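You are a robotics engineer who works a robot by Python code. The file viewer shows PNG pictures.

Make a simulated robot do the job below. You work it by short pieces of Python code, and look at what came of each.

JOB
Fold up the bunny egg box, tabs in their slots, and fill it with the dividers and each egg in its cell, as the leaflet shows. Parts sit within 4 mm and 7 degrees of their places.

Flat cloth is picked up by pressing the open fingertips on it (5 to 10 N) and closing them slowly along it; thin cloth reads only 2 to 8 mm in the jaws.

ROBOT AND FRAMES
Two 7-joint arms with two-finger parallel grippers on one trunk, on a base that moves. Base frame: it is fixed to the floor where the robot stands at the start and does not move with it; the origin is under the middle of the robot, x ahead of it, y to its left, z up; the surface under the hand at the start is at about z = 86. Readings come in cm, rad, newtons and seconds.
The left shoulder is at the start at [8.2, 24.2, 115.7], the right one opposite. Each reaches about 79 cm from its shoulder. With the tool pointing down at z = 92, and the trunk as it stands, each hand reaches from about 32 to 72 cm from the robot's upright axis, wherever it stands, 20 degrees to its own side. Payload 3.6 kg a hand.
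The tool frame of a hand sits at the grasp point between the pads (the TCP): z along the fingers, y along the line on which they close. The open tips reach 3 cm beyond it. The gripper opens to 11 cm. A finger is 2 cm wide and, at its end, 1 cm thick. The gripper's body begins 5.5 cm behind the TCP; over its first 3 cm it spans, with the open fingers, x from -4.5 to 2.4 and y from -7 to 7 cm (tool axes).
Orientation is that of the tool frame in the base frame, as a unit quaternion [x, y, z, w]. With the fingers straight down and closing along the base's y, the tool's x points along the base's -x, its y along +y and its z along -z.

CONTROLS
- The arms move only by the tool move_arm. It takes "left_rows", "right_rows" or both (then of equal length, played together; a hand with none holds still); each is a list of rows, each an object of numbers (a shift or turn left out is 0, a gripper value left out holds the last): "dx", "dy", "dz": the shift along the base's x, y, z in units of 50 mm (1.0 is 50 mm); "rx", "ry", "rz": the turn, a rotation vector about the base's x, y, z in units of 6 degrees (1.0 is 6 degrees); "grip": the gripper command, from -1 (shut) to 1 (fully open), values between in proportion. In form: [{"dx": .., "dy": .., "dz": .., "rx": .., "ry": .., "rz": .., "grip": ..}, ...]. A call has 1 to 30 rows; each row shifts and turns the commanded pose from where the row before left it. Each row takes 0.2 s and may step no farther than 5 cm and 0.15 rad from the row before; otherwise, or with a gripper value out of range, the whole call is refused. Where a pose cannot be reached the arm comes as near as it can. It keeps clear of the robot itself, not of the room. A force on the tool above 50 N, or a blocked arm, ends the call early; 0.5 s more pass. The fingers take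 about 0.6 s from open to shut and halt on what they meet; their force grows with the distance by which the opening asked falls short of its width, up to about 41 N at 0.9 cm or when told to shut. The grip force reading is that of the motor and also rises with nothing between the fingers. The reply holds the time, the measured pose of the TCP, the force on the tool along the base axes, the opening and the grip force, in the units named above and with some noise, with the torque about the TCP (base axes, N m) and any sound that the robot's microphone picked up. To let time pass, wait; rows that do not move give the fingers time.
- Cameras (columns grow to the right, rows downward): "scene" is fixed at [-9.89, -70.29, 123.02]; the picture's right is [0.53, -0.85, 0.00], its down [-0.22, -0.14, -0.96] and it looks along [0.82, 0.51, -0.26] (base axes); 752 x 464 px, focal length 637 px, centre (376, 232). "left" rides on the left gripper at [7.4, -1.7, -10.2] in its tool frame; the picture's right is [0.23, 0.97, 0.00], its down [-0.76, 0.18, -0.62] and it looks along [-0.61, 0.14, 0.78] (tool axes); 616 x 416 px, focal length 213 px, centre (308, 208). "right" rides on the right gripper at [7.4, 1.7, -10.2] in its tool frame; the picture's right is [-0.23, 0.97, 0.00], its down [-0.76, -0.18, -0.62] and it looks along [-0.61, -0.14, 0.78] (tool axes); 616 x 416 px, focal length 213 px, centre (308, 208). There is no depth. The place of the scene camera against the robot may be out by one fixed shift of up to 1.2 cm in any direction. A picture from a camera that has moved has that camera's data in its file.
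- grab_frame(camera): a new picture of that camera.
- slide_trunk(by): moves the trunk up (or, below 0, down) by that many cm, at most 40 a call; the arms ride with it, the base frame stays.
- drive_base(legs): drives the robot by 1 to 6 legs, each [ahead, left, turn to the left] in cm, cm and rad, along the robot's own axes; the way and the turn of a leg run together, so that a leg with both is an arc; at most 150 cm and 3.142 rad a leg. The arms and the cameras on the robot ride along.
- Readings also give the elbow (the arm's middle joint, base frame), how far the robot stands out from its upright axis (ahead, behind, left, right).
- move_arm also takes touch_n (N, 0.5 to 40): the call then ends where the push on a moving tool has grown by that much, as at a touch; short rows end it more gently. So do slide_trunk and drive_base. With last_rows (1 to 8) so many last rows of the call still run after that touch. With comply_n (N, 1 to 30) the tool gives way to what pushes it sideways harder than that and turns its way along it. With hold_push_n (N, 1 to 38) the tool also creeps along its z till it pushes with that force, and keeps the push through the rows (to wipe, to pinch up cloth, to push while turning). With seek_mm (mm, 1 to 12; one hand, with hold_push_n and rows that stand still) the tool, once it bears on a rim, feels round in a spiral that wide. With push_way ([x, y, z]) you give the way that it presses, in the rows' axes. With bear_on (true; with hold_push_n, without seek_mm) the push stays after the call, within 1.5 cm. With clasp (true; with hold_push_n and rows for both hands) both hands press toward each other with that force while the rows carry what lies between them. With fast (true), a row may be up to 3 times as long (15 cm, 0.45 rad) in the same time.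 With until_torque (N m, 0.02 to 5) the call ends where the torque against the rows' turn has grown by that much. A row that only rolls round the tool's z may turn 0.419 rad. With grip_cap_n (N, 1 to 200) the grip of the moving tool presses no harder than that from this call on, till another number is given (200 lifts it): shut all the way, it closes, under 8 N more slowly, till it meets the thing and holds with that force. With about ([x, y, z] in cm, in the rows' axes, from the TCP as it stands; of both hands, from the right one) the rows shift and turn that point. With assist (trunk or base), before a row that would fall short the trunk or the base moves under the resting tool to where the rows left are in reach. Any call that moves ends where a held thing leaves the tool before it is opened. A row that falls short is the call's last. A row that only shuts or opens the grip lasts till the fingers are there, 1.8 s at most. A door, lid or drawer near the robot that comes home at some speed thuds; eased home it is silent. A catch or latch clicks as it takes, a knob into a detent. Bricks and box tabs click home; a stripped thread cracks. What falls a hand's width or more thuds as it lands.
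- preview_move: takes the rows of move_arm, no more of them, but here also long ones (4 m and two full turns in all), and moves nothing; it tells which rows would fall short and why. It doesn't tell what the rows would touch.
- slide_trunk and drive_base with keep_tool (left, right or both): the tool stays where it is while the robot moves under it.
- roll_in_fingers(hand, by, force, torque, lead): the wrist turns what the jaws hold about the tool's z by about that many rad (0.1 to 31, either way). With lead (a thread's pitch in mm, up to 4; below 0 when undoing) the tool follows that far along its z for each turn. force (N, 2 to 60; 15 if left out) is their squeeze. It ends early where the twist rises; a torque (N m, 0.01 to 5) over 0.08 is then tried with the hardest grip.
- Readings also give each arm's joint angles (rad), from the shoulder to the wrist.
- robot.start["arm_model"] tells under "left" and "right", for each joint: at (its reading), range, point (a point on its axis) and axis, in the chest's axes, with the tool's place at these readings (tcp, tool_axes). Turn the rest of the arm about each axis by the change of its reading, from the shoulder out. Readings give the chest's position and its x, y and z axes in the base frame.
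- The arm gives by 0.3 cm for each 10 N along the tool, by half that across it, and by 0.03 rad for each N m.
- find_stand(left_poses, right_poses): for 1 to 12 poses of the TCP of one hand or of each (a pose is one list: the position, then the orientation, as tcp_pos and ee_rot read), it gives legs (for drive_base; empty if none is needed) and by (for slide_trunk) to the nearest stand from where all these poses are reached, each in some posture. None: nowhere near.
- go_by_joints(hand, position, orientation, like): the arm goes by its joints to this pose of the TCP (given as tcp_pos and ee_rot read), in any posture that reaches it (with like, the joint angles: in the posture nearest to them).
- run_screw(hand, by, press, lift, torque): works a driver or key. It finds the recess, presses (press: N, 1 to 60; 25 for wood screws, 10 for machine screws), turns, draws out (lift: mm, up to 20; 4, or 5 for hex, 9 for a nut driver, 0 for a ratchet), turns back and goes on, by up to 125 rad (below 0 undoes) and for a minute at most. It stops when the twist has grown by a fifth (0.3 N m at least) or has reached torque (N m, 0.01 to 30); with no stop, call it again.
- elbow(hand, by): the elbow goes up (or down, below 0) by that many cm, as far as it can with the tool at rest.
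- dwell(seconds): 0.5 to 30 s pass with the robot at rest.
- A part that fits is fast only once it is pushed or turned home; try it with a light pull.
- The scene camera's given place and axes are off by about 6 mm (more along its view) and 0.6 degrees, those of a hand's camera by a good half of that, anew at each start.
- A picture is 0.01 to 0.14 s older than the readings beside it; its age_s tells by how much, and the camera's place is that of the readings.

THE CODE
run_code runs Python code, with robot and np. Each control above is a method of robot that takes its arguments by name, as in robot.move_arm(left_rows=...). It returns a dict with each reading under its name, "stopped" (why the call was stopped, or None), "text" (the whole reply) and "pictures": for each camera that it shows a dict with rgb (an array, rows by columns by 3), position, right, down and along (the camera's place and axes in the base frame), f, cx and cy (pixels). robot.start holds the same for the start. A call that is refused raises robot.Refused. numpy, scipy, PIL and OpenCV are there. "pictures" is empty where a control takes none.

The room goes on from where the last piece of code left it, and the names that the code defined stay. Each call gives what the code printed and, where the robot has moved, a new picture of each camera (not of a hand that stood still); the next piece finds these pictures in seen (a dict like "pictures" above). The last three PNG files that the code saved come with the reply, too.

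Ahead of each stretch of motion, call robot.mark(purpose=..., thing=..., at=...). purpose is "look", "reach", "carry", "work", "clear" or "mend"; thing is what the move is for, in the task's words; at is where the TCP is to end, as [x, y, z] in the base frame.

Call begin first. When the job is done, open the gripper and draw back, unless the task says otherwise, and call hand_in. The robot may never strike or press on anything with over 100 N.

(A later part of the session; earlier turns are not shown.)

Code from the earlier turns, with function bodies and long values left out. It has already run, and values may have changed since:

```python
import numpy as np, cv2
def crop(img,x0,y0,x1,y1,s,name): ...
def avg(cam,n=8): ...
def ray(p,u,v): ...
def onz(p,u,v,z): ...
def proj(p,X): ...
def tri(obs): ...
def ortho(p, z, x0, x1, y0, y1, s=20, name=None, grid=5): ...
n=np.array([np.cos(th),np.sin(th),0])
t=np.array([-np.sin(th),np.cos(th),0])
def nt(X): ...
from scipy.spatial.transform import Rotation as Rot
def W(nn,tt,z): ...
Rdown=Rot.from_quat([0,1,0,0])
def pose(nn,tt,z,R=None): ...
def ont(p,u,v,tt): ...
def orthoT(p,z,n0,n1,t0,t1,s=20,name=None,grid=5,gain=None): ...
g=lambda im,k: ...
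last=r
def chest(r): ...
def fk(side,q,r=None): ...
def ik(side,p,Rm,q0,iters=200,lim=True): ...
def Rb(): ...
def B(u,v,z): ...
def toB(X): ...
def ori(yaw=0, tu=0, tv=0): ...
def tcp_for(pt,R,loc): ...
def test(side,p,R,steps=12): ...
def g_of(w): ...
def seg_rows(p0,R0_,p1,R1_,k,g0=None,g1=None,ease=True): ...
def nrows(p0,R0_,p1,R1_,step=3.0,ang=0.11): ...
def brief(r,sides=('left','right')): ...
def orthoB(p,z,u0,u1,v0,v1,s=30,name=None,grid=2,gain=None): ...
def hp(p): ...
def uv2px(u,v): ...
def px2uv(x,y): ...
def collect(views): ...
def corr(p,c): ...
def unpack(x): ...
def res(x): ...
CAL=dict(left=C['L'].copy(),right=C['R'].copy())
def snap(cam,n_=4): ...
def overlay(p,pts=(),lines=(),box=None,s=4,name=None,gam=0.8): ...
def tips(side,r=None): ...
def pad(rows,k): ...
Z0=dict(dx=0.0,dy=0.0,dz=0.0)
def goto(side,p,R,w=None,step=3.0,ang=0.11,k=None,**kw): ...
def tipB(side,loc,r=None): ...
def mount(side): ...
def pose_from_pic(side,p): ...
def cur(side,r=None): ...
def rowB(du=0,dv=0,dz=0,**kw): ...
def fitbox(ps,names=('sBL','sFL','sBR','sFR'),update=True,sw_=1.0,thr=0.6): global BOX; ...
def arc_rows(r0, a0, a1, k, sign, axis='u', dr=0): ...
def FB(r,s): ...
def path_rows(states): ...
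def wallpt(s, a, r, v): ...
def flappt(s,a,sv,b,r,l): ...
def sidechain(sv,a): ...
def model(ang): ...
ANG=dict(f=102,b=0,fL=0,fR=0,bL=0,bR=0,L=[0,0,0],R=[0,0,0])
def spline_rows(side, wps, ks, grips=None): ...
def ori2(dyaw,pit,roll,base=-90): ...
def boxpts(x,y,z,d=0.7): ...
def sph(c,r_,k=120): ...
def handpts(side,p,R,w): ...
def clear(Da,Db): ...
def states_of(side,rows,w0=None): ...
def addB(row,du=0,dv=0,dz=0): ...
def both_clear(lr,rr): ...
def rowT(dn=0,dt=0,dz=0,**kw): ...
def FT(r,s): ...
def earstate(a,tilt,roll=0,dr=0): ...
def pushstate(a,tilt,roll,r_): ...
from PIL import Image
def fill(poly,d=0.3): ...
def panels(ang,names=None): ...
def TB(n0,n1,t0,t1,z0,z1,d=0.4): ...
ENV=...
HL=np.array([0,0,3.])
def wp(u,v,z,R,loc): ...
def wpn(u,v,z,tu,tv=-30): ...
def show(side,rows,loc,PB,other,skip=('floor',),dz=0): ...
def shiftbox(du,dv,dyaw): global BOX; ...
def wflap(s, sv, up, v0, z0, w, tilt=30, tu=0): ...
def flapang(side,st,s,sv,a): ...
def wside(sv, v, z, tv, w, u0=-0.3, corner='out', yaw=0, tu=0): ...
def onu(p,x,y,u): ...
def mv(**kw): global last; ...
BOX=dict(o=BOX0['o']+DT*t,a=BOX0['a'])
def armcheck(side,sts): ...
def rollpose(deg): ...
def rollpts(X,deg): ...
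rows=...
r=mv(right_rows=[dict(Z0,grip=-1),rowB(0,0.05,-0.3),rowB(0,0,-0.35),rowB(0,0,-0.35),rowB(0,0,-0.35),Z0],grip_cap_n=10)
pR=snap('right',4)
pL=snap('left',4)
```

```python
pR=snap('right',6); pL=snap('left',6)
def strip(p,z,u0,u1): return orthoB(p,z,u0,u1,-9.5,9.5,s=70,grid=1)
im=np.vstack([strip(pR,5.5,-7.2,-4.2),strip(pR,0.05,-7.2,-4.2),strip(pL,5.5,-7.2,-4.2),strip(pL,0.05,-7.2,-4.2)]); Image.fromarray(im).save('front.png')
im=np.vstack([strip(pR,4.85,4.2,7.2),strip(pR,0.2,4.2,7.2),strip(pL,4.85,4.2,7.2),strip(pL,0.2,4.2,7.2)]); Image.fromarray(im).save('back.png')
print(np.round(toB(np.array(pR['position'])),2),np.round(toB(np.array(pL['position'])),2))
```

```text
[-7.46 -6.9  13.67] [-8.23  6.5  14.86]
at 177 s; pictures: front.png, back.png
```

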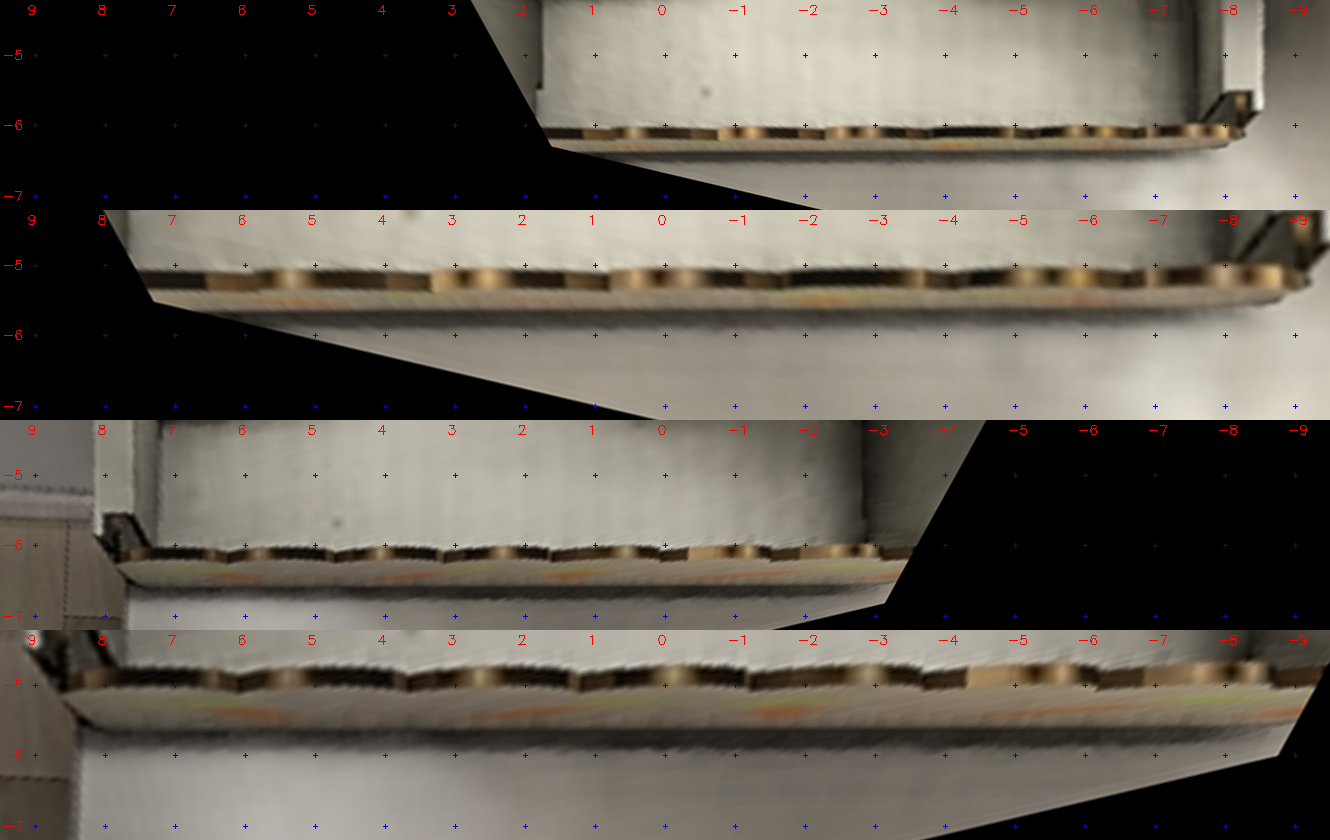

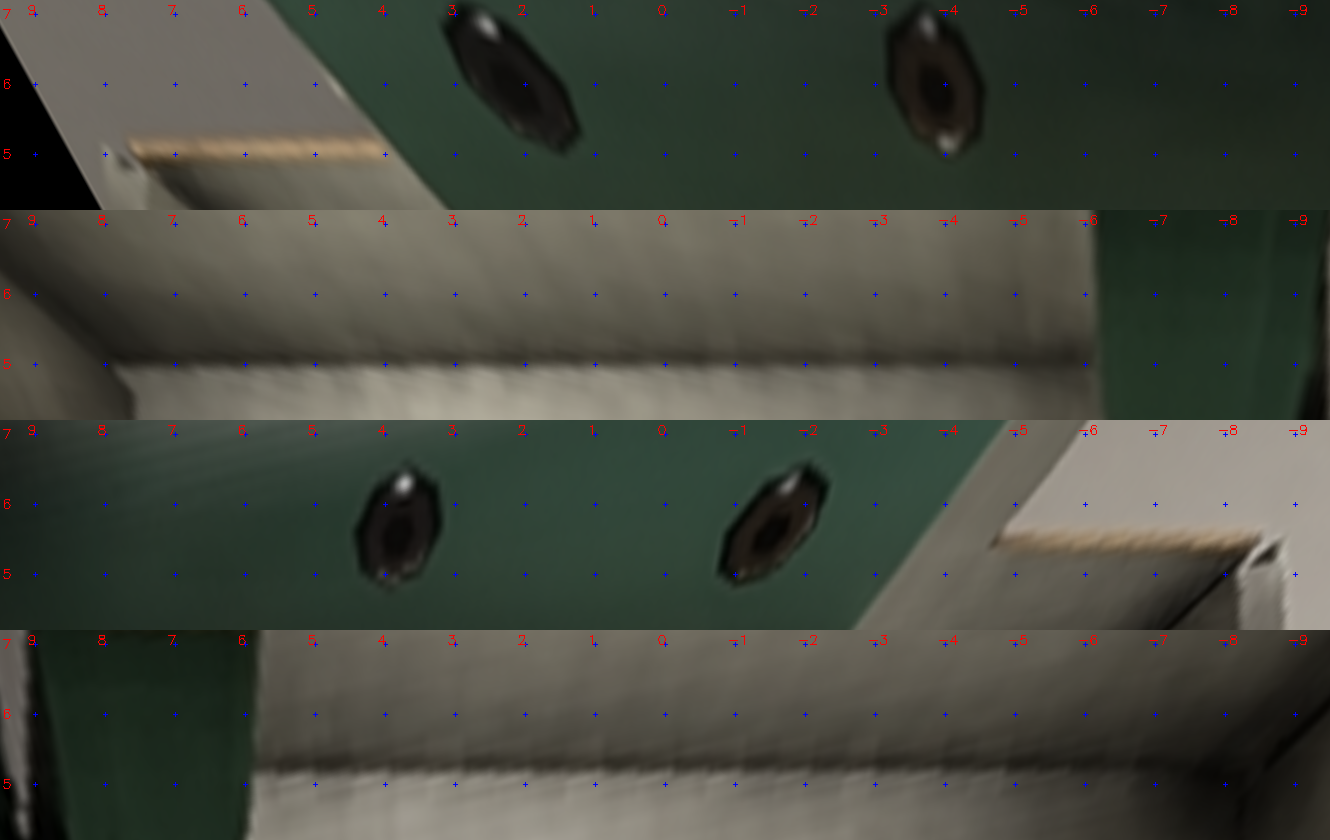

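```python
RT=Rot.from_rotvec([0,0,np.radians(-20.5)])
def oriT(yaw=0,tu=0,tv=0): return RT*Rot.from_rotvec([-np.radians(tv),0,0])*Rot.from_rotvec([0,np.radians(tu),0])*Rot.from_rotvec([0,0,np.radians(yaw)])*Rdown
def wT(n_,t_,z_,R,loc=HL): return (tcp_for(W(n_,t_,86+z_),R,loc),R)
print(W(0,0,86),nt(BOX['o']),np.degrees(BOX['a'])+20.5)
ANG.update(R=[90,90,90],f=84,b=87,fR=90,bR=90)
pr,Rr=cur('right'); pl,Rl=cur('left')
wbR=[(pr+[0,0,1.0],Rr),(pr+[0,0,5.6]-0.5*t,Rr),wT(68,17.5,10.5,oriT(-45,0,-12)),wT(61.4,6.3,9.0,oriT(-90,0,-20))]
rr=spline_rows('right',wbR,[2,2,6,6],[1.9,2.0,2.0,2.0]); addB(rr[0],dz=0.27)
dyaw=-(BOX['a']-np.radians(-20.5)); o1=W(73.6,28.3,86); Q=Rot.from_rotvec([0,0,dyaw])
pl1=o1+Q.apply(pl-BOX['o']); Rl1=Q*Rl
lr=[dict(Z0) for _ in range(5)]+[rowB(0,0,0.15)]+seg_rows(pl,Rl,pl1,Rl1,9)+[Z0]
print(len(lr),len(rr),both_clear(lr,rr))
PB=panels(ANG); sts=states_of('right',rr)
for st,ac in zip(sts,armcheck('right',sts)):
    H=handpts('right',*st); print(np.round(nt(st[0]),1),round(st[2],1),clear(H,{k:PB[k] for k in('back','earR','front')}),clear(H,ENV),ac)
print(robot.preview_move(left_rows=lr,right_rows=rr)['text'])
```

```text
[ 0.  0. 86.] [75.3 38.2 86. ] 2.0615420341499906
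16 16 [2.2, 2.3, 2.5, 2.8, 4.7, 6.9, 8.6, 10.2, 11.8, 13.3, 14.3, 15.4, 16.8, 18.2, 19.3, 21.3]
[75.2 29.9 91.1] 1.3 (1.8, 'body', 'earR') (10.9, 'cam', 'eggs') (18.1, 0.0, array([ 1.81, -0.06, -1.92,  1.02, -1.78,  1.56, -2.43]))
[75.2 29.9 91.6] 1.9 (1.8, 'body', 'earR') (11.0, 'fingers', 'tray') (18.2, 0.0, array([ 1.82, -0.06, -1.92,  1.03, -1.78,  1.57, -2.43]))
[75.2 29.6 93.9] 1.9 (1.9, 'body', 'earR') (11.5, 'fingers', 'tray') (18.6, 0.0, array([ 1.86, -0.04, -1.9 ,  1.05, -1.77,  1.6 , -2.44]))
[75.2 29.4 96.2] 2.0 (2.1, 'body', 'earR') (12.4, 'fingers', 'tray') (19.1, 0.0, array([ 1.91, -0.03, -1.89,  1.07, -1.75,  1.64, -2.46]))
[74.  27.3 96.8] 2.0 (3.3, 'body', 'earR') (11.5, 'fingers', 'tray') (17.6, 0.0, array([ 1.92,  0.08, -1.86,  1.25, -1.76,  1.61, -2.25]))
[72.8 25.2 97.3] 2.0 (4.8, 'fingers', 'front') (10.7, 'fingers', 'tray') (16.5, 0.0, array([ 1.93,  0.19, -1.83,  1.4 , -1.77,  1.58, -2.05]))
[71.6 23.1 97.9] 2.0 (6.2, 'fingers', 'front') (9.6, 'fingers', 'long') (15.9, 0.0, array([ 1.94,  0.29, -1.81,  1.54, -1.79,  1.55, -1.86]))
[70.4 21.  98.5] 2.0 (8.0, 'fingers', 'front') (8.5, 'fingers', 'long') (15.7, 0.0, array([ 1.94,  0.39, -1.78,  1.67, -1.8 ,  1.53, -1.68]))
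[69.2 19.  99.1] 2.0 (10.0, 'fingers', 'front') (7.8, 'fingers', 'long') (15.8, 0.0, array([ 1.94,  0.49, -1.76,  1.79, -1.82,  1.51, -1.5 ]))
[68.  16.9 99.7] 2.0 (12.1, 'fingers', 'front') (7.4, 'fingers', 'long') (16.3, 0.0, array([ 1.95,  0.59, -1.74,  1.91, -1.84,  1.49, -1.34]))
[66.9 14.9 99.4] 2.0 (13.8, 'fingers', 'front') (6.7, 'fingers', 'long') (16.4, 0.0, array([ 1.93,  0.67, -1.73,  1.99, -1.85,  1.48, -1.2 ]))
[65.8 13.  99.2] 2.0 (15.6, 'fingers', 'front') (6.0, 'fingers', 'long') (16.5, 0.0, array([ 1.91,  0.76, -1.71,  2.07, -1.86,  1.47, -1.07]))
[64.7 11.1 98.9] 2.0 (17.6, 'fingers', 'front') (5.3, 'fingers', 'long') (16.8, 0.0, array([ 1.9 ,  0.85, -1.7 ,  2.14, -1.86,  1.45, -0.94]))
[63.6  9.1 98.6] 2.0 (19.6, 'fingers', 'front') (4.8, 'fingers', 'long') (17.1, 0.0, array([ 1.88,  0.94, -1.69,  2.21, -1.87,  1.44, -0.82]))
[62.5  7.2 98.4] 2.0 (21.8, 'fingers', 'front') (4.7, 'fingers', 'long') (17.5, 0.0, array([ 1.86,  1.03, -1.68,  2.28, -1.88,  1.42, -0.71]))
[61.4  5.3 98.1] 2.0 (24.0, 'fingers', 'front') (4.6, 'fingers', 'long') (18.3, 0.0, array([ 1.84,  1.13, -1.68,  2.34, -1.88,  1.4 , -0.61]))
every row is in reach
at 177 s; pictures: scene
```

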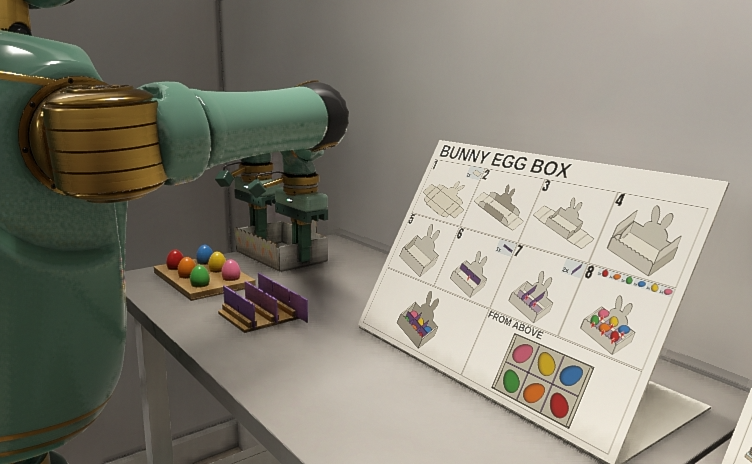

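```python
robot.mark(purpose='reach',thing='long divider (left hand slides the folded box back from the table edge)',at=wbR[-1][0].tolist())
r=mv(left_rows=lr,right_rows=rr); brief(r)
BOX=dict(o=o1,a=np.radians(-20.5))
pR=snap('right',6); pL=snap('left',4); pS=snap('scene',4)
overlay(pR,s=2,name='ovR.png'); overlay(pL,box=(0,20,130,230),s=6,name='zL.png',gam=0.65); overlay(pS,box=(200,190,400,340),s=6,name='zS.png')
```

```text
t 180.7 stopped: None
  left tcpB [-2.07 -1.87  4.35] z_ax [ 0.005 -0.    -1.   ] F [-0.3 -0.5  4.6] M [ 0.02  0.01 -0.01] w 0.62 gf 19.5 q [ 1.34  0.34 -1.16  1.44  1.93 -2.21  1.6 ] elb [ 51.7  55.3 105. ]
  right tcpB [-15.14 -32.33  11.68] z_ax [ 0.016  0.338 -0.941] F [-0.3 -0.5  0.3] M [ 0.   -0.01  0.  ] w 1.95 gf 0.0 q [ 1.83  1.13 -1.67  2.35 -1.9   1.4  -0.59] elb [ 53.1 -29.  117. ]
  > left joints allow a turn about the tool's z of: [4.712, -1.571]
  > right joints allow a turn about the tool's z of: [3.665, -2.443]
  > stops so far: 1, the hardest at 69 N
at 181 s; pictures: scene, right, left, ovR.png, zL.png, zS.png
```

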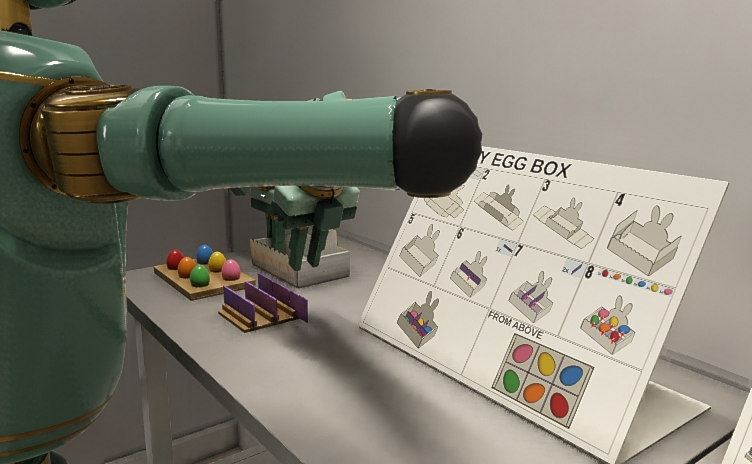

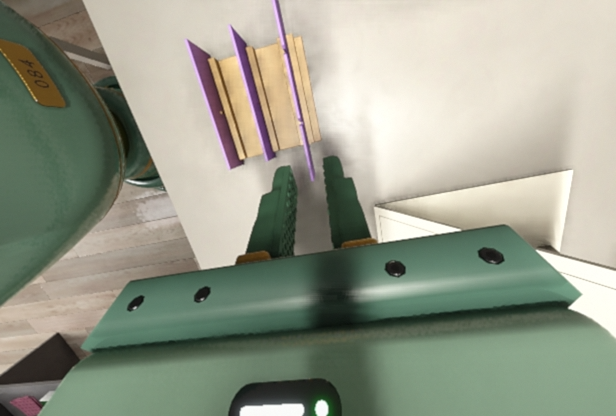

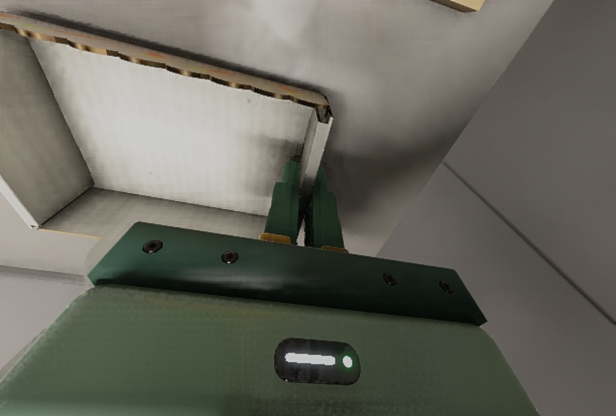

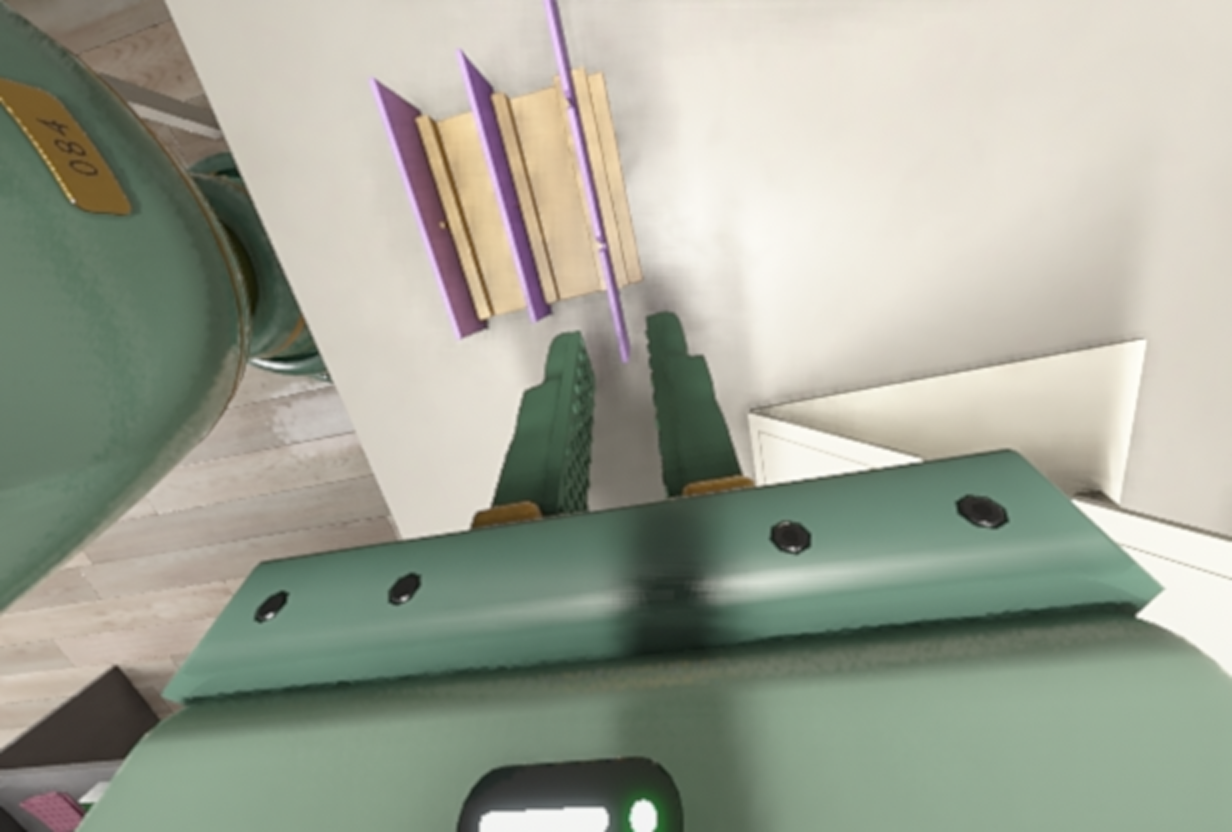

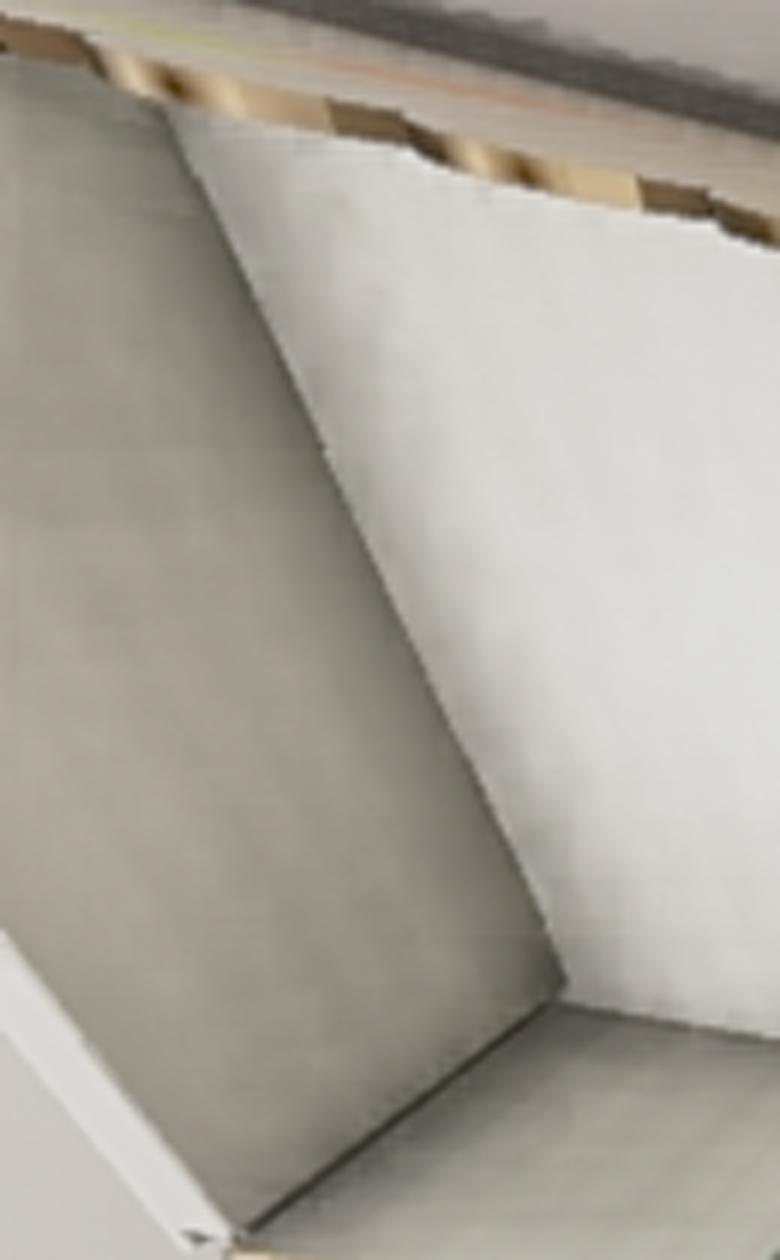

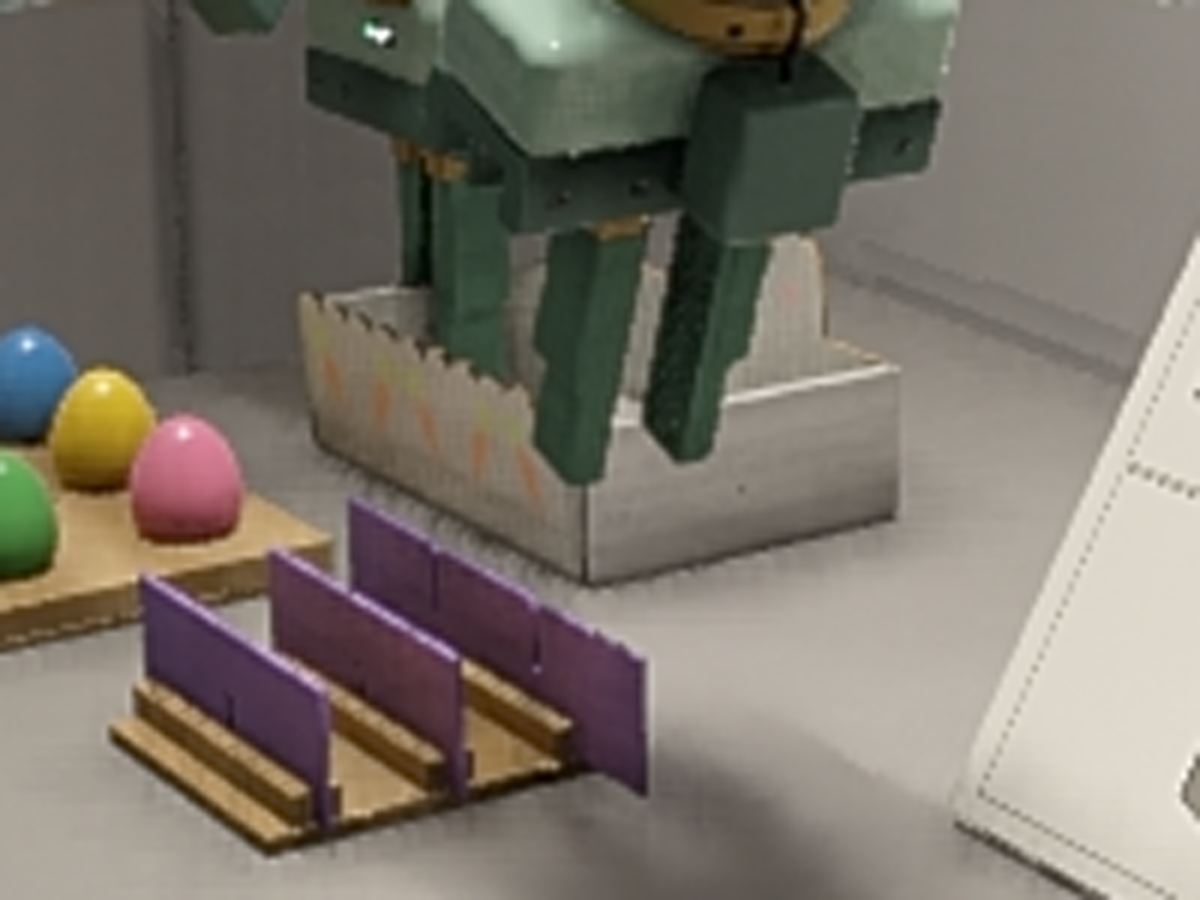

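```python
print(CAL)
S6=lambda x,y:(200+x/6,190+y/6)
pr,Rr=cur('right'); h=last['right_width']/2+0.16
known={'leaflet':(onz(pR,749/2,413/2,86.0),S6(957,824)),'boxFRb':(B(-5.5,-8.55,0),S6(586,585)),'boxBRb':(B(5.45,-8.55,0),S6(899,518)),'boxFLb':(B(-5.5,8.3,0),S6(316,442)),'boxBRt':(B(5.45,-8.55,4.85),S6(899,366)),
       'tipN':(pr+Rr.apply([-0.9,-h-0.5,2.9]),S6(586,484)),'tipF':(pr+Rr.apply([-0.9,h+0.5,2.9]),S6(692,462))}
for k,(X,px) in known.items(): print(k,nt(X),np.round(np.array(px)-proj(pS,X),1))
overlay(pR,box=(170,0,340,200),s=6,name='zR.png'); overlay(pS,box=(212,268,314,338),s=13,name='zS.png')
```

```text
{'left': array([ 0.42526486, -0.14565615, -0.33158   , -0.00522927,  0.00142409,
        0.0026706 ]), 'right': array([-0.23276658, -0.2425918 ,  0.89256387, -0.00295596,  0.00521283,
        0.00203576])}
leaflet [66.6  0.1 86. ] [-4.9  7.3]
boxFRb [68.1 19.7 86. ] [-4.9  5.8]
boxBRb [79.  19.7 86. ] [-4.8  7.2]
boxFLb [68.1 36.6 86. ] [-3.8  5.8]
boxBRt [79.  19.7 90.8] [-4.5  7.6]
tipN [59.7  5.5 94.6] [-4.2  7.1]
tipF [62.9  5.5 94.6] [-6.   7.7]
at 181 s; pictures: zR.png, zS.png
```

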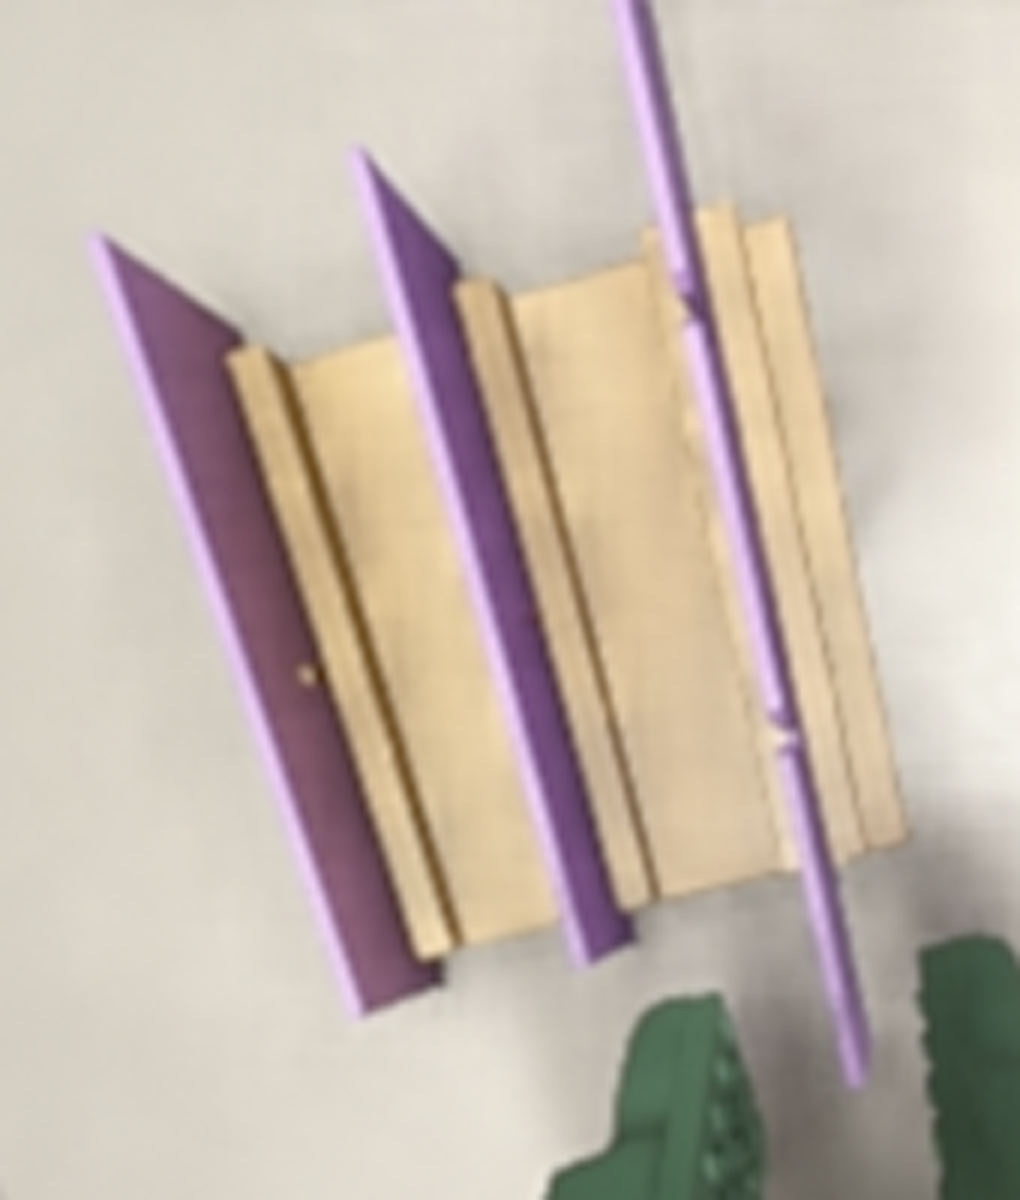

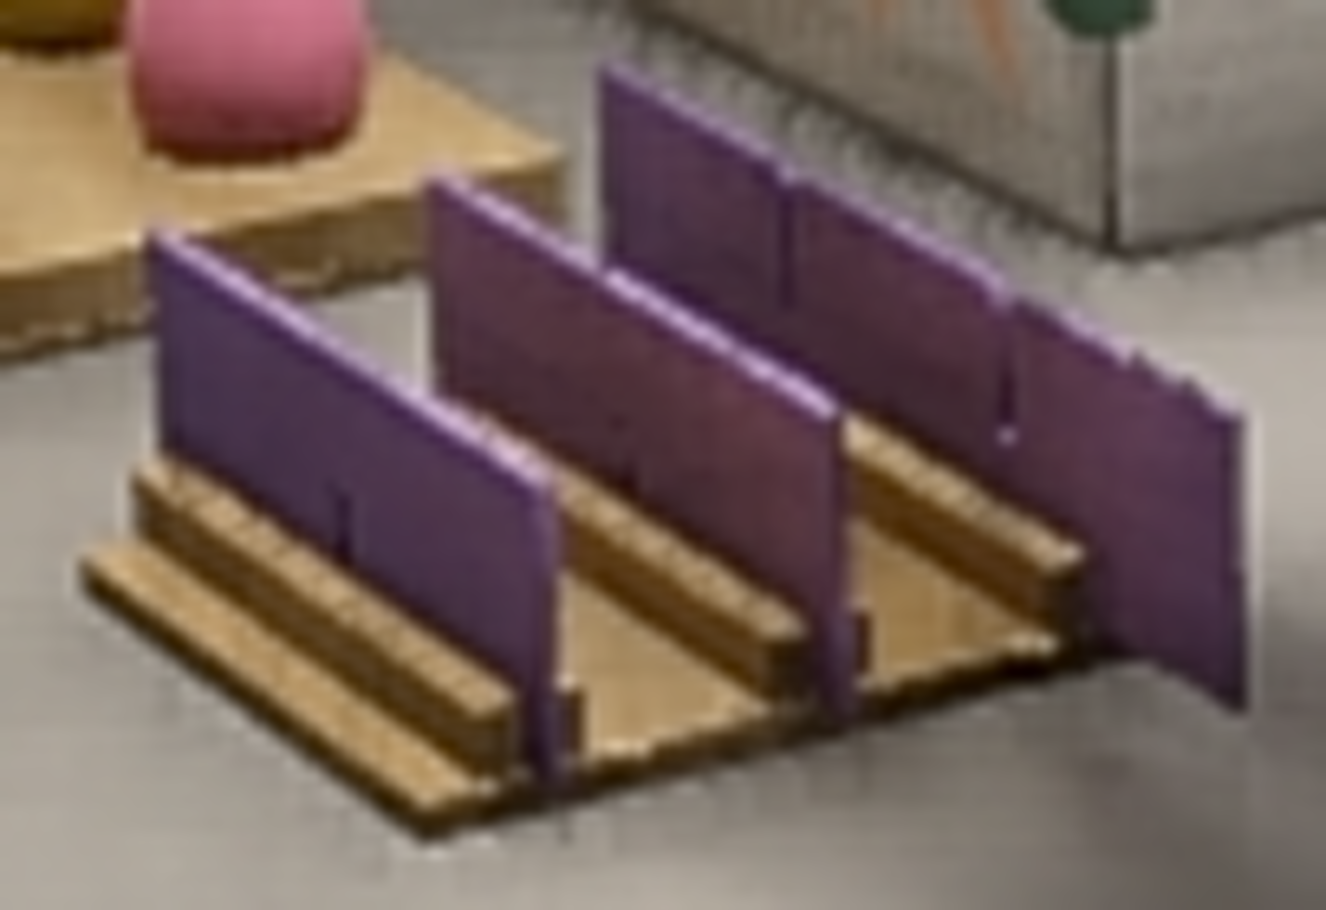

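```python
SO=np.array([-4.8,7.0])
S13=lambda x,y:tuple(np.array([212+x/13,268+y/13])-SO); R6=lambda x,y:(170+x/6,y/6)
P={}
for k,(a,b) in {'L_right':(R6(854,1086),S13(1236,415)),'L_slotR':(R6(781,735),S13(1003,297)),'L_slotL':(R6(684,298),S13(785,175)),'M_left':(R6(358,148),S13(432,176)),'M_right':(R6(580,964),S13(838,410)),
                'N_left':(R6(96,234),S13(152,232)),'N_right':(R6(357,1016),S13(548,488)),'N_rightB':(R6(443,984),S13(562,778)),'M_rightB':(R6(635,940),S13(850,715)),'baseBR':(R6(908,838),None)}.items():
    if b is None: continue
    X,e=tri([(pR,*a),(pS,*b)]); P[k]=X; print(k,np.round([X@n,X@t,X[2]-86],2),e,'| onz4.0',np.round([onz(pR,*a,90.0)@n,onz(pR,*a,90.0)@t],2))
def onn(p,x,y,n0):
    d=ray(p,x,y); o=np.array(p['position']); X=o+d*(n0-o@n)/(d@n); return np.round([X@n,X@t,X[2]-86],2)
nL=P['L_slotR']@n
for k,b in {'left top':S13(606,66),'slotL':S13(785,175),'slotR':S13(1003,297),'right top':S13(1236,415),'right bot':S13(1241,710),'slotR bot':S13(1007,435)}.items(): print(k,onn(pS,*b,nL))
```

```text
L_right [60.92  5.12  4.02] [array([0.2, 0.1]), array([-0.1, -0. ])] | onz4.0 [60.9   5.13]
L_slotR [60.95 10.15  3.96] [array([-0.4, -0.2]), array([0.3, 0. ])] | onz4.0 [60.99 10.13]
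L_slotL [60.98 15.37  4.01] [array([-0.4, -0.2]), array([0.2, 0. ])] | onz4.0 [61.   15.35]
M_left [57.5  17.82  4.07] [array([-0.1, -0. ]), array([0., 0.])] | onz4.0 [57.48 17.85]
M_right [57.38  7.76  4.11] [array([0.1, 0. ]), array([-0., -0.])] | onz4.0 [57.34  7.76]
N_left [53.89 17.84  4.11] [array([-0.5, -0.3]), array([0.2, 0.1])] | onz4.0 [53.87 17.87]
N_right [53.79  7.76  4.04] [array([0., 0.]), array([-0., -0.])] | onz4.0 [53.77  7.76]
N_rightB [53.84  7.78  0.6 ] [array([-0.4, -0.1]), array([0.3, 0.1])] | onz4.0 [55.23  7.93]
M_rightB [57.38  7.74  0.46] [array([-0.1, -0. ]), array([0.1, 0. ])] | onz4.0 [58.24  7.91]
left top [60.95 19.91  4.21]
slotL [60.95 15.37  4.02]
slotR [60.95 10.22  3.94]
right top [60.95  5.14  4.01]
right bot [60.95  5.21  0.45]
slotR bot [60.95 10.25  2.22]
at 181 s; pictures: none, as the robot has not moved
```

```python
RG=oriT(-90.4,0,-20); gR=wT(60.93,8.16,2.5,RG)
pl,Rl=cur('left')
wbL=[(pl+[0,0,0.8],Rl),(pl+[0,0,5.0]+0.4*t,Rl),wp(0,10.6,8.0,ori(-40,0,18),HL),wp(0,11.3,9.0,ori(-90,0,38),HL)]
lr=spline_rows('left',wbL,[2,2,6,7],[1.9,1.9,1.8,1.6]); addB(lr[0],dz=0.14)
rr=pad(spline_rows('right',[wT(60.95,7.3,5.0,RG),gR],[4,4],[1.6,1.4]),len(lr))
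PB=panels(ANG)
print([clear(handpts('left',*st),{k:PB[k] for k in('back','earL','front')})[0] for st in states_of('left',lr)])
pv=robot.preview_move(left_rows=lr,right_rows=rr)['text']; print(pv)
if pv.startswith('every'):
    robot.mark(purpose='reach',thing='long divider (left hand lets go of the box and gets ready to steady it)',at=gR[0].tolist())
    r=mv(left_rows=lr,right_rows=rr,grip_cap_n=200); brief(r); print(nt(cur('right')[0]+cur('right')[1].apply(HL)))
    pR=snap('right',4); pL=snap('left',4)
    overlay(pR,s=2,name='ovR.png'); overlay(pL,lines=model(ANG),s=2,name='ovL.png')
```

```text
[1.7, 1.7, 1.8, 2.0, 2.8, 3.7, 4.7, 4.8, 5.0, 5.3, 5.4, 5.6, 5.7, 5.8, 6.0, 6.3, 6.5]
every row is in reach
t 184.4 stopped: None
  left tcpB [ 0.07 13.1  11.51] z_ax [ 0.    -0.614 -0.789] F [ 0.6  0.7 -0.4] M [-0.02 -0.03 -0.01] w 1.61 gf 0.1 q [ 1.08  0.36 -0.42  1.39  2.24 -2.39 -0.18] elb [47.9 56.9 99.8]
  right tcpB [-12.71 -21.23   5.44] z_ax [-0.    0.34 -0.94] F [-0.4 -0.1  0.7] M [-0.04  0.   -0.01] w 1.48 gf 0.0 q [ 1.68  1.06 -1.74  2.33 -2.06  1.27 -0.48] elb [ 54.9 -27.3 113.9]
  > left joints allow a turn about the tool's z of: [3.142, -4.014]
  > right joints allow a turn about the tool's z of: [4.189, -2.618]
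  > stops so far: 1, the hardest at 69 N
[60.9  8.1 88.6]
at 184 s; pictures: scene, right, left, ovR.png, ovL.png
```

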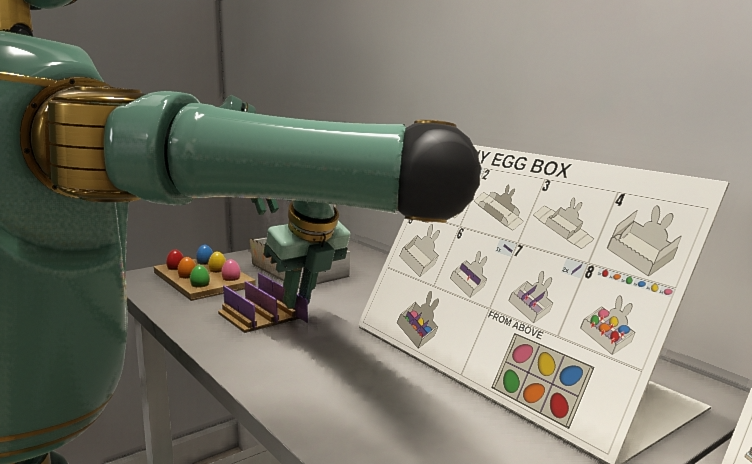

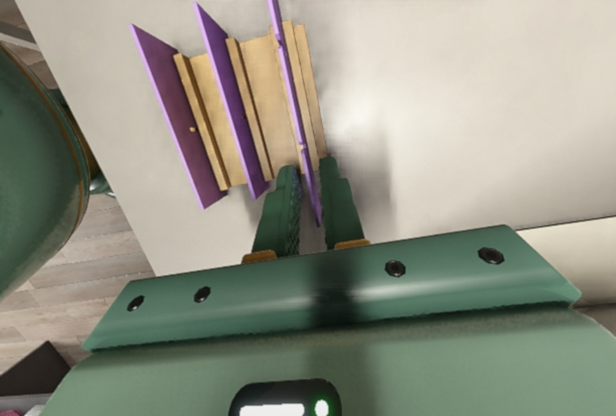

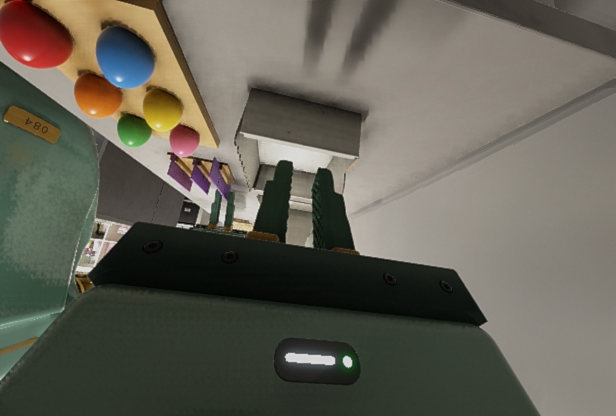

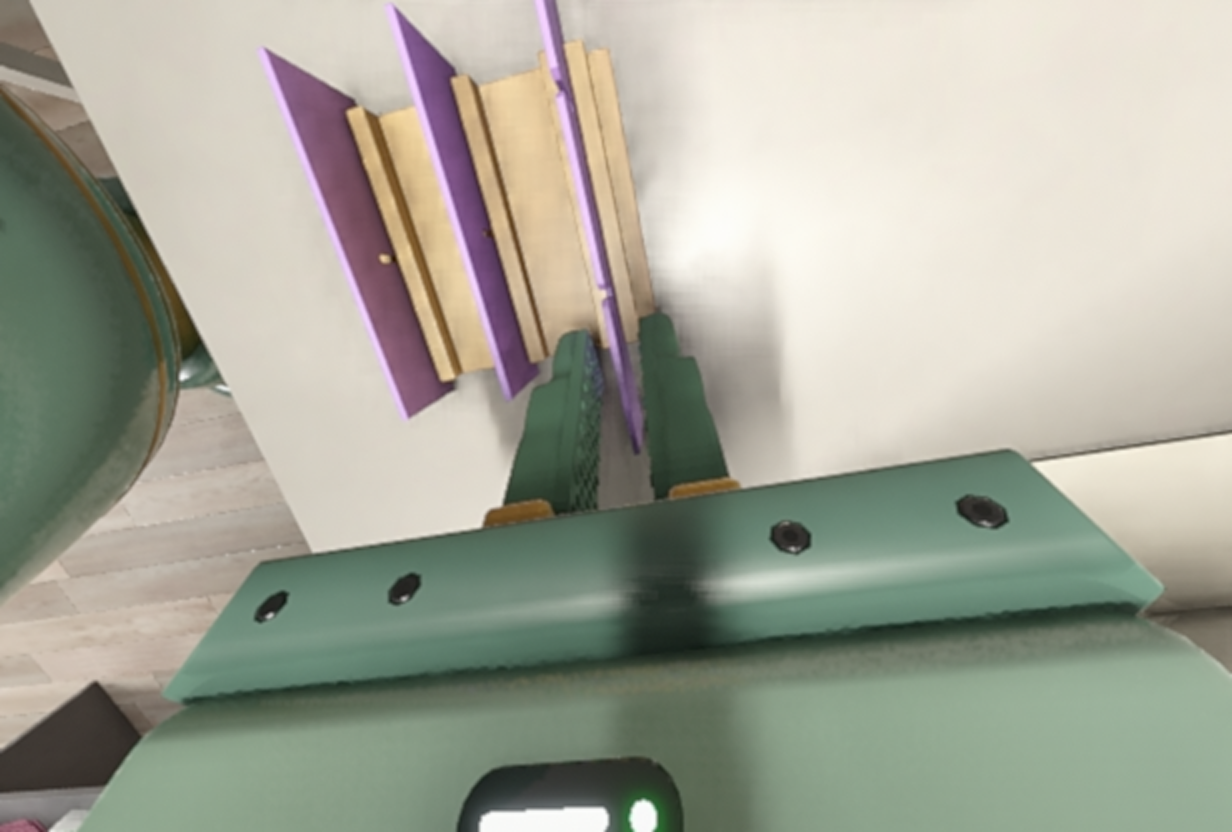

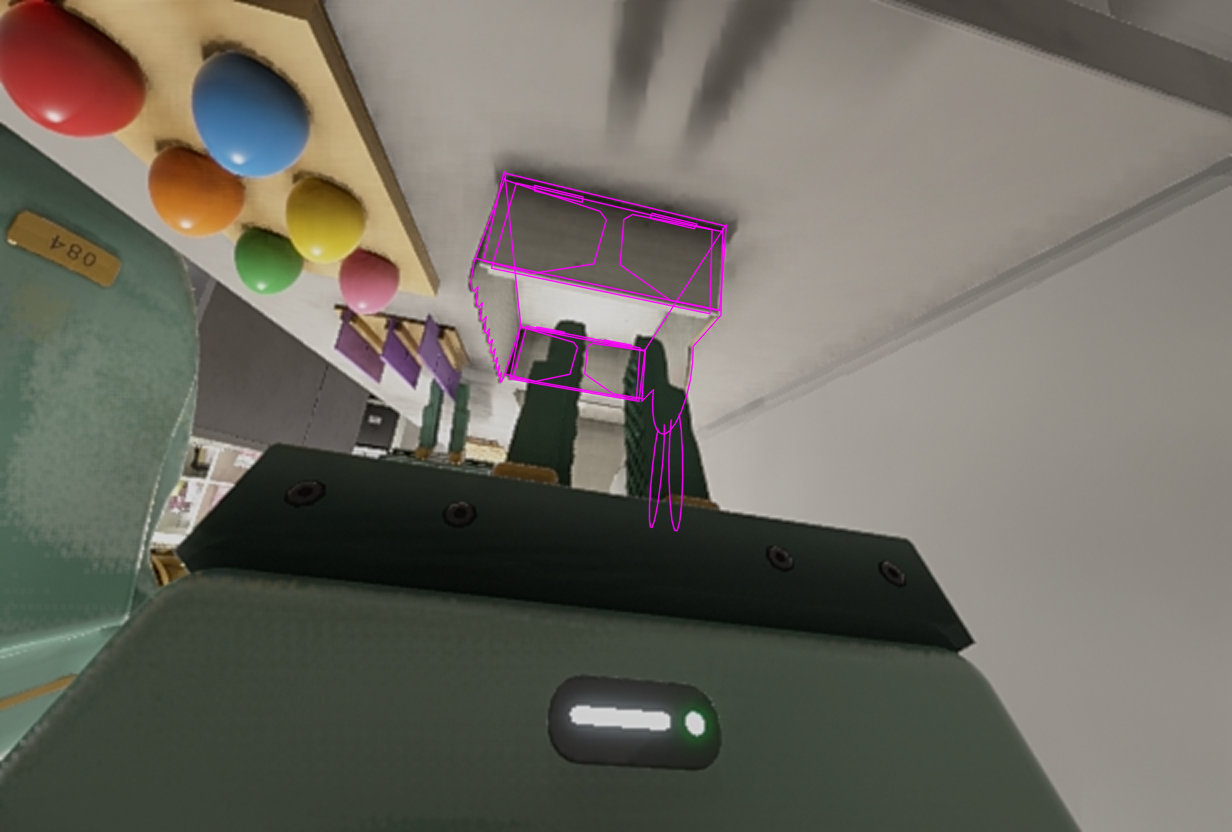

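```python
pr,Rr=cur('right')
for k,(x,y) in {'right':(637,452),'slotR':(603,294),'slotL':(558,87),'Mleft':(391,5),'Mright':(507,400),'Nleft':(264,49),'Nright':(407,418)}.items():
    X=onz(pR,x/2,y/2,90.02); print(k,np.round([X@n,X@t],2),np.round(Rr.inv().apply(X-pr),2))
robot.mark(purpose='carry',thing='long divider',at=(gR[0]+B(0,0,5.3)-W(60.95,12.76,86.42)).tolist())
r=mv(right_rows=[dict(Z0,grip=-1)]); brief(r,['right'])
pr,Rr=cur('right'); DC=W(60.96,12.76,86.42); DLOC=Rr.inv().apply(DC-pr); DROT=Rr.inv()*RT*Rot.from_rotvec([0,0,np.radians(-0.4)]); print(DLOC)
def divpose(X,yaw=0,roll=0):
    R=Rb()*Rot.from_rotvec([0,0,np.radians(yaw)])*Rot.from_rotvec([np.radians(roll),0,0])*DROT.inv(); return (X-R.apply(DLOC),R)
wb=[(pr+[0,0,1.6],Rr),(pr+[0,0,5.6]+1.0*n+1.2*t,Rr),divpose(B(-3.5,-3.5,7.0)),divpose(B(0,0,5.9))]
rr=spline_rows('right',wb,[2,2,5,3])
def divpts(st,L=15.26,H=3.6,loc=None,rot=None):
    loc=DLOC if loc is None else loc; rot=DROT if rot is None else rot
    return st[0]+st[1].apply(loc+rot.apply(boxpts((-0.1,0.1),(-L/2,L/2),(0,H),0.4)))
sts=states_of('right',rr); Lh=handpts('left',*cur('left'),1.6); E2={k:v for k,v in ENV.items() if k!='long'}
for st,ac in zip(sts,armcheck('right',sts)):
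    H=handpts('right',*st); D={'div':divpts(st)}; print(np.round(nt(st[0]),1),clear(H,PB),clear(H,E2),clear(D,PB),clear(D,E2),clear({**H,**D},Lh),ac[0])
pv=robot.preview_move(right_rows=rr)['text']; print(pv)
```

```text
right [60.86  5.09] [-2.35 -0.02  0.67]
slotR [60.9  10.12] [2.38 0.01 2.38]
slotL [60.93 15.22] [7.17 0.03 4.11]
Mleft [57.38 17.81] [ 9.61 -3.53  4.99]
Mright [57.17  7.62] [ 0.02 -3.71  1.53]
Nleft [53.79 17.82] [ 9.61 -7.11  5.  ]
Nright [53.7   7.68] [ 0.07 -7.19  1.55]
t 184.9 stopped: None
  right tcpB [-12.68 -21.23   5.44] z_ax [-0.001  0.34  -0.94 ] F [-0.9 -0.1  2.1] M [ 0.03  0.03 -0.04] w 0.09 gf 40.7 q [ 1.68  1.06 -1.74  2.33 -2.06  1.27 -0.48] elb [ 54.9 -27.3 113.9]
  > right joints allow a turn about the tool's z of: [4.189, -2.618]
  > stops so far: 1, the hardest at 69 N
[3.64394931 0.04309906 6.65199803]
[60.9  7.1 92.2] (12.4, 'fingers', 'outR') (2.1, 'fingers', 'shorts') (6.6, 'div', 'front') (3.2, 'div', 'shorts') (21.8, 'div', 'fingers') 16.1
[60.9  7.1 93. ] (12.4, 'fingers', 'outR') (2.1, 'fingers', 'shorts') (6.6, 'div', 'front') (3.2, 'div', 'shorts') (21.6, 'div', 'fingers') 16.5
[61.4  7.7 95. ] (11.8, 'fingers', 'outR') (2.9, 'fingers', 'shorts') (6.1, 'div', 'front') (3.7, 'div', 'shorts') (20.6, 'div', 'fingers') 17.0
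[61.9  8.3 97. ] (11.5, 'fingers', 'outR') (4.6, 'fingers', 'shorts') (5.6, 'div', 'front') (4.5, 'div', 'shorts') (19.7, 'div', 'fingers') 17.5
[63.6 10.4 97.2] (9.1, 'fingers', 'outR') (5.9, 'fingers', 'shorts') (4.0, 'div', 'front') (4.1, 'div', 'eggs') (17.0, 'div', 'fingers') 16.6
[65.2 12.6 97.4] (7.0, 'fingers', 'outR') (6.9, 'body', 'leaflet') (2.5, 'div', 'front') (4.5, 'div', 'eggs') (14.3, 'div', 'fingers') 15.8
[66.8 14.8 97.6] (5.3, 'fingers', 'outR') (8.1, 'body', 'leaflet') (1.3, 'div', 'front') (5.8, 'div', 'eggs') (11.7, 'div', 'fingers') 14.9
[68.5 16.9 97.8] (4.3, 'fingers', 'front') (9.8, 'body', 'leaflet') (1.4, 'div', 'front') (7.4, 'div', 'eggs') (9.1, 'div', 'fingers') 14.2
[70.1 19.1 98. ] (3.9, 'fingers', 'front') (10.5, 'fingers', 'tray') (2.2, 'div', 'outR') (8.9, 'div', 'tray') (6.5, 'div', 'fingers') 13.6
[71.3 20.3 97.6] (3.7, 'fingers', 'inR') (10.6, 'fingers', 'tray') (1.8, 'div', 'outR') (9.6, 'div', 'tray') (5.2, 'div', 'fingers') 13.0
[72.4 21.4 97.3] (3.5, 'fingers', 'inR') (10.9, 'fingers', 'tray') (1.5, 'div', 'inR') (10.4, 'div', 'tray') (4.0, 'div', 'fingers') 12.6
[73.6 22.6 96.9] (3.0, 'body', 'earR') (11.4, 'fingers', 'tray') (1.2, 'div', 'inR') (11.3, 'div', 'tray') (3.0, 'div', 'fingers') 12.2
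every row is in reach
at 185 s; pictures: scene, right
```

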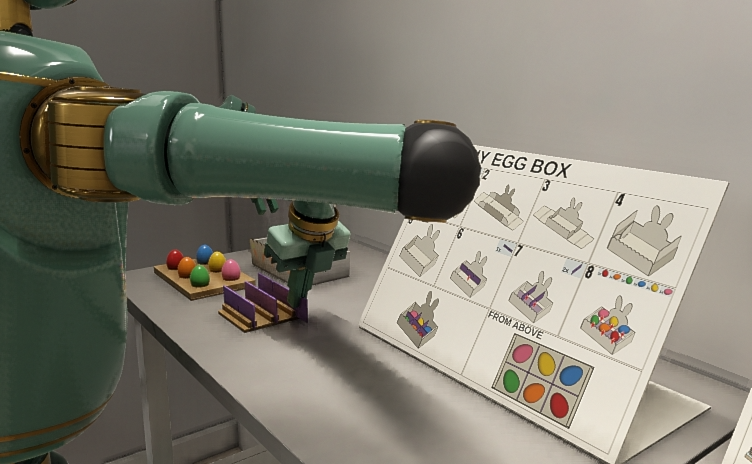

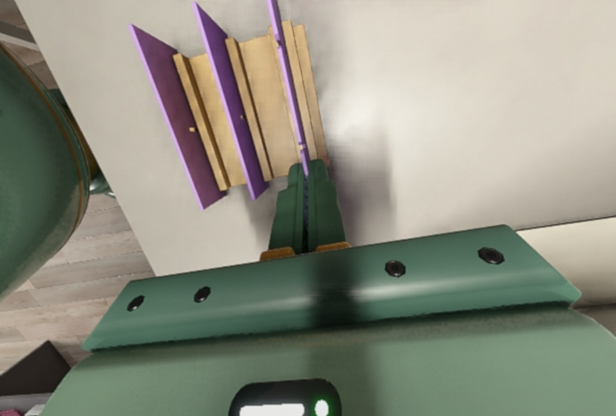

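```python
DC=W(60.93,12.70,86.42); DLOC=Rr.inv().apply(DC-pr)
wb=[(pr+[0,0,1.6],Rr),(pr+[0,0,5.8]+1.0*n+1.2*t,Rr),divpose(B(-3.5,-3.5,7.0)),divpose(B(0,0,5.7))]
rr=spline_rows('right',wb,[2,2,5,3])
r=mv(right_rows=rr); brief(r,['right'])
pR=snap('right',5); pL=snap('left',4); pS=snap('scene',3)
def divline(st,L=15.26,H=3.6,loc=None,rot=None,slots=(-2.58,2.58),top=True):
    loc=DLOC if loc is None else loc; rot=DROT if rot is None else rot
    f=lambda y,z:st[0]+st[1].apply(loc+rot.apply([0,y,z]))
    return [[f(-L/2,0),f(L/2,0),f(L/2,H),f(-L/2,H),f(-L/2,0)]]+[[f(s,H if top else 0),f(s,H/2)] for s in slots]
DL=divline(cur('right'))
overlay(pR,lines=DL,s=2,name='ovR.png'); overlay(pL,lines=DL,box=(210,60,400,250),s=6,name='zL.png',gam=0.6); orthoB(pR,4.95,-7.5,7.5,-10.5,10.5,s=55,name='oR.png',grid=1)
```

```text
t 187.8 stopped: None
  right tcpB [-0.   -5.62 10.75] z_ax [-0.006  0.343 -0.939] F [-0.2  0.3 -0.6] M [0.01 0.04 0.02] w 0.09 gf 40.8 q [ 1.77  0.45 -1.64  1.61 -1.85  1.39 -0.68] elb [ 63.6 -10.9 116.1]
  > right joints allow a turn about the tool's z of: [4.189, -2.269]
  > stops so far: 1, the hardest at 69 N
at 188 s; pictures: scene, right, ovR.png, zL.png, oR.png
```

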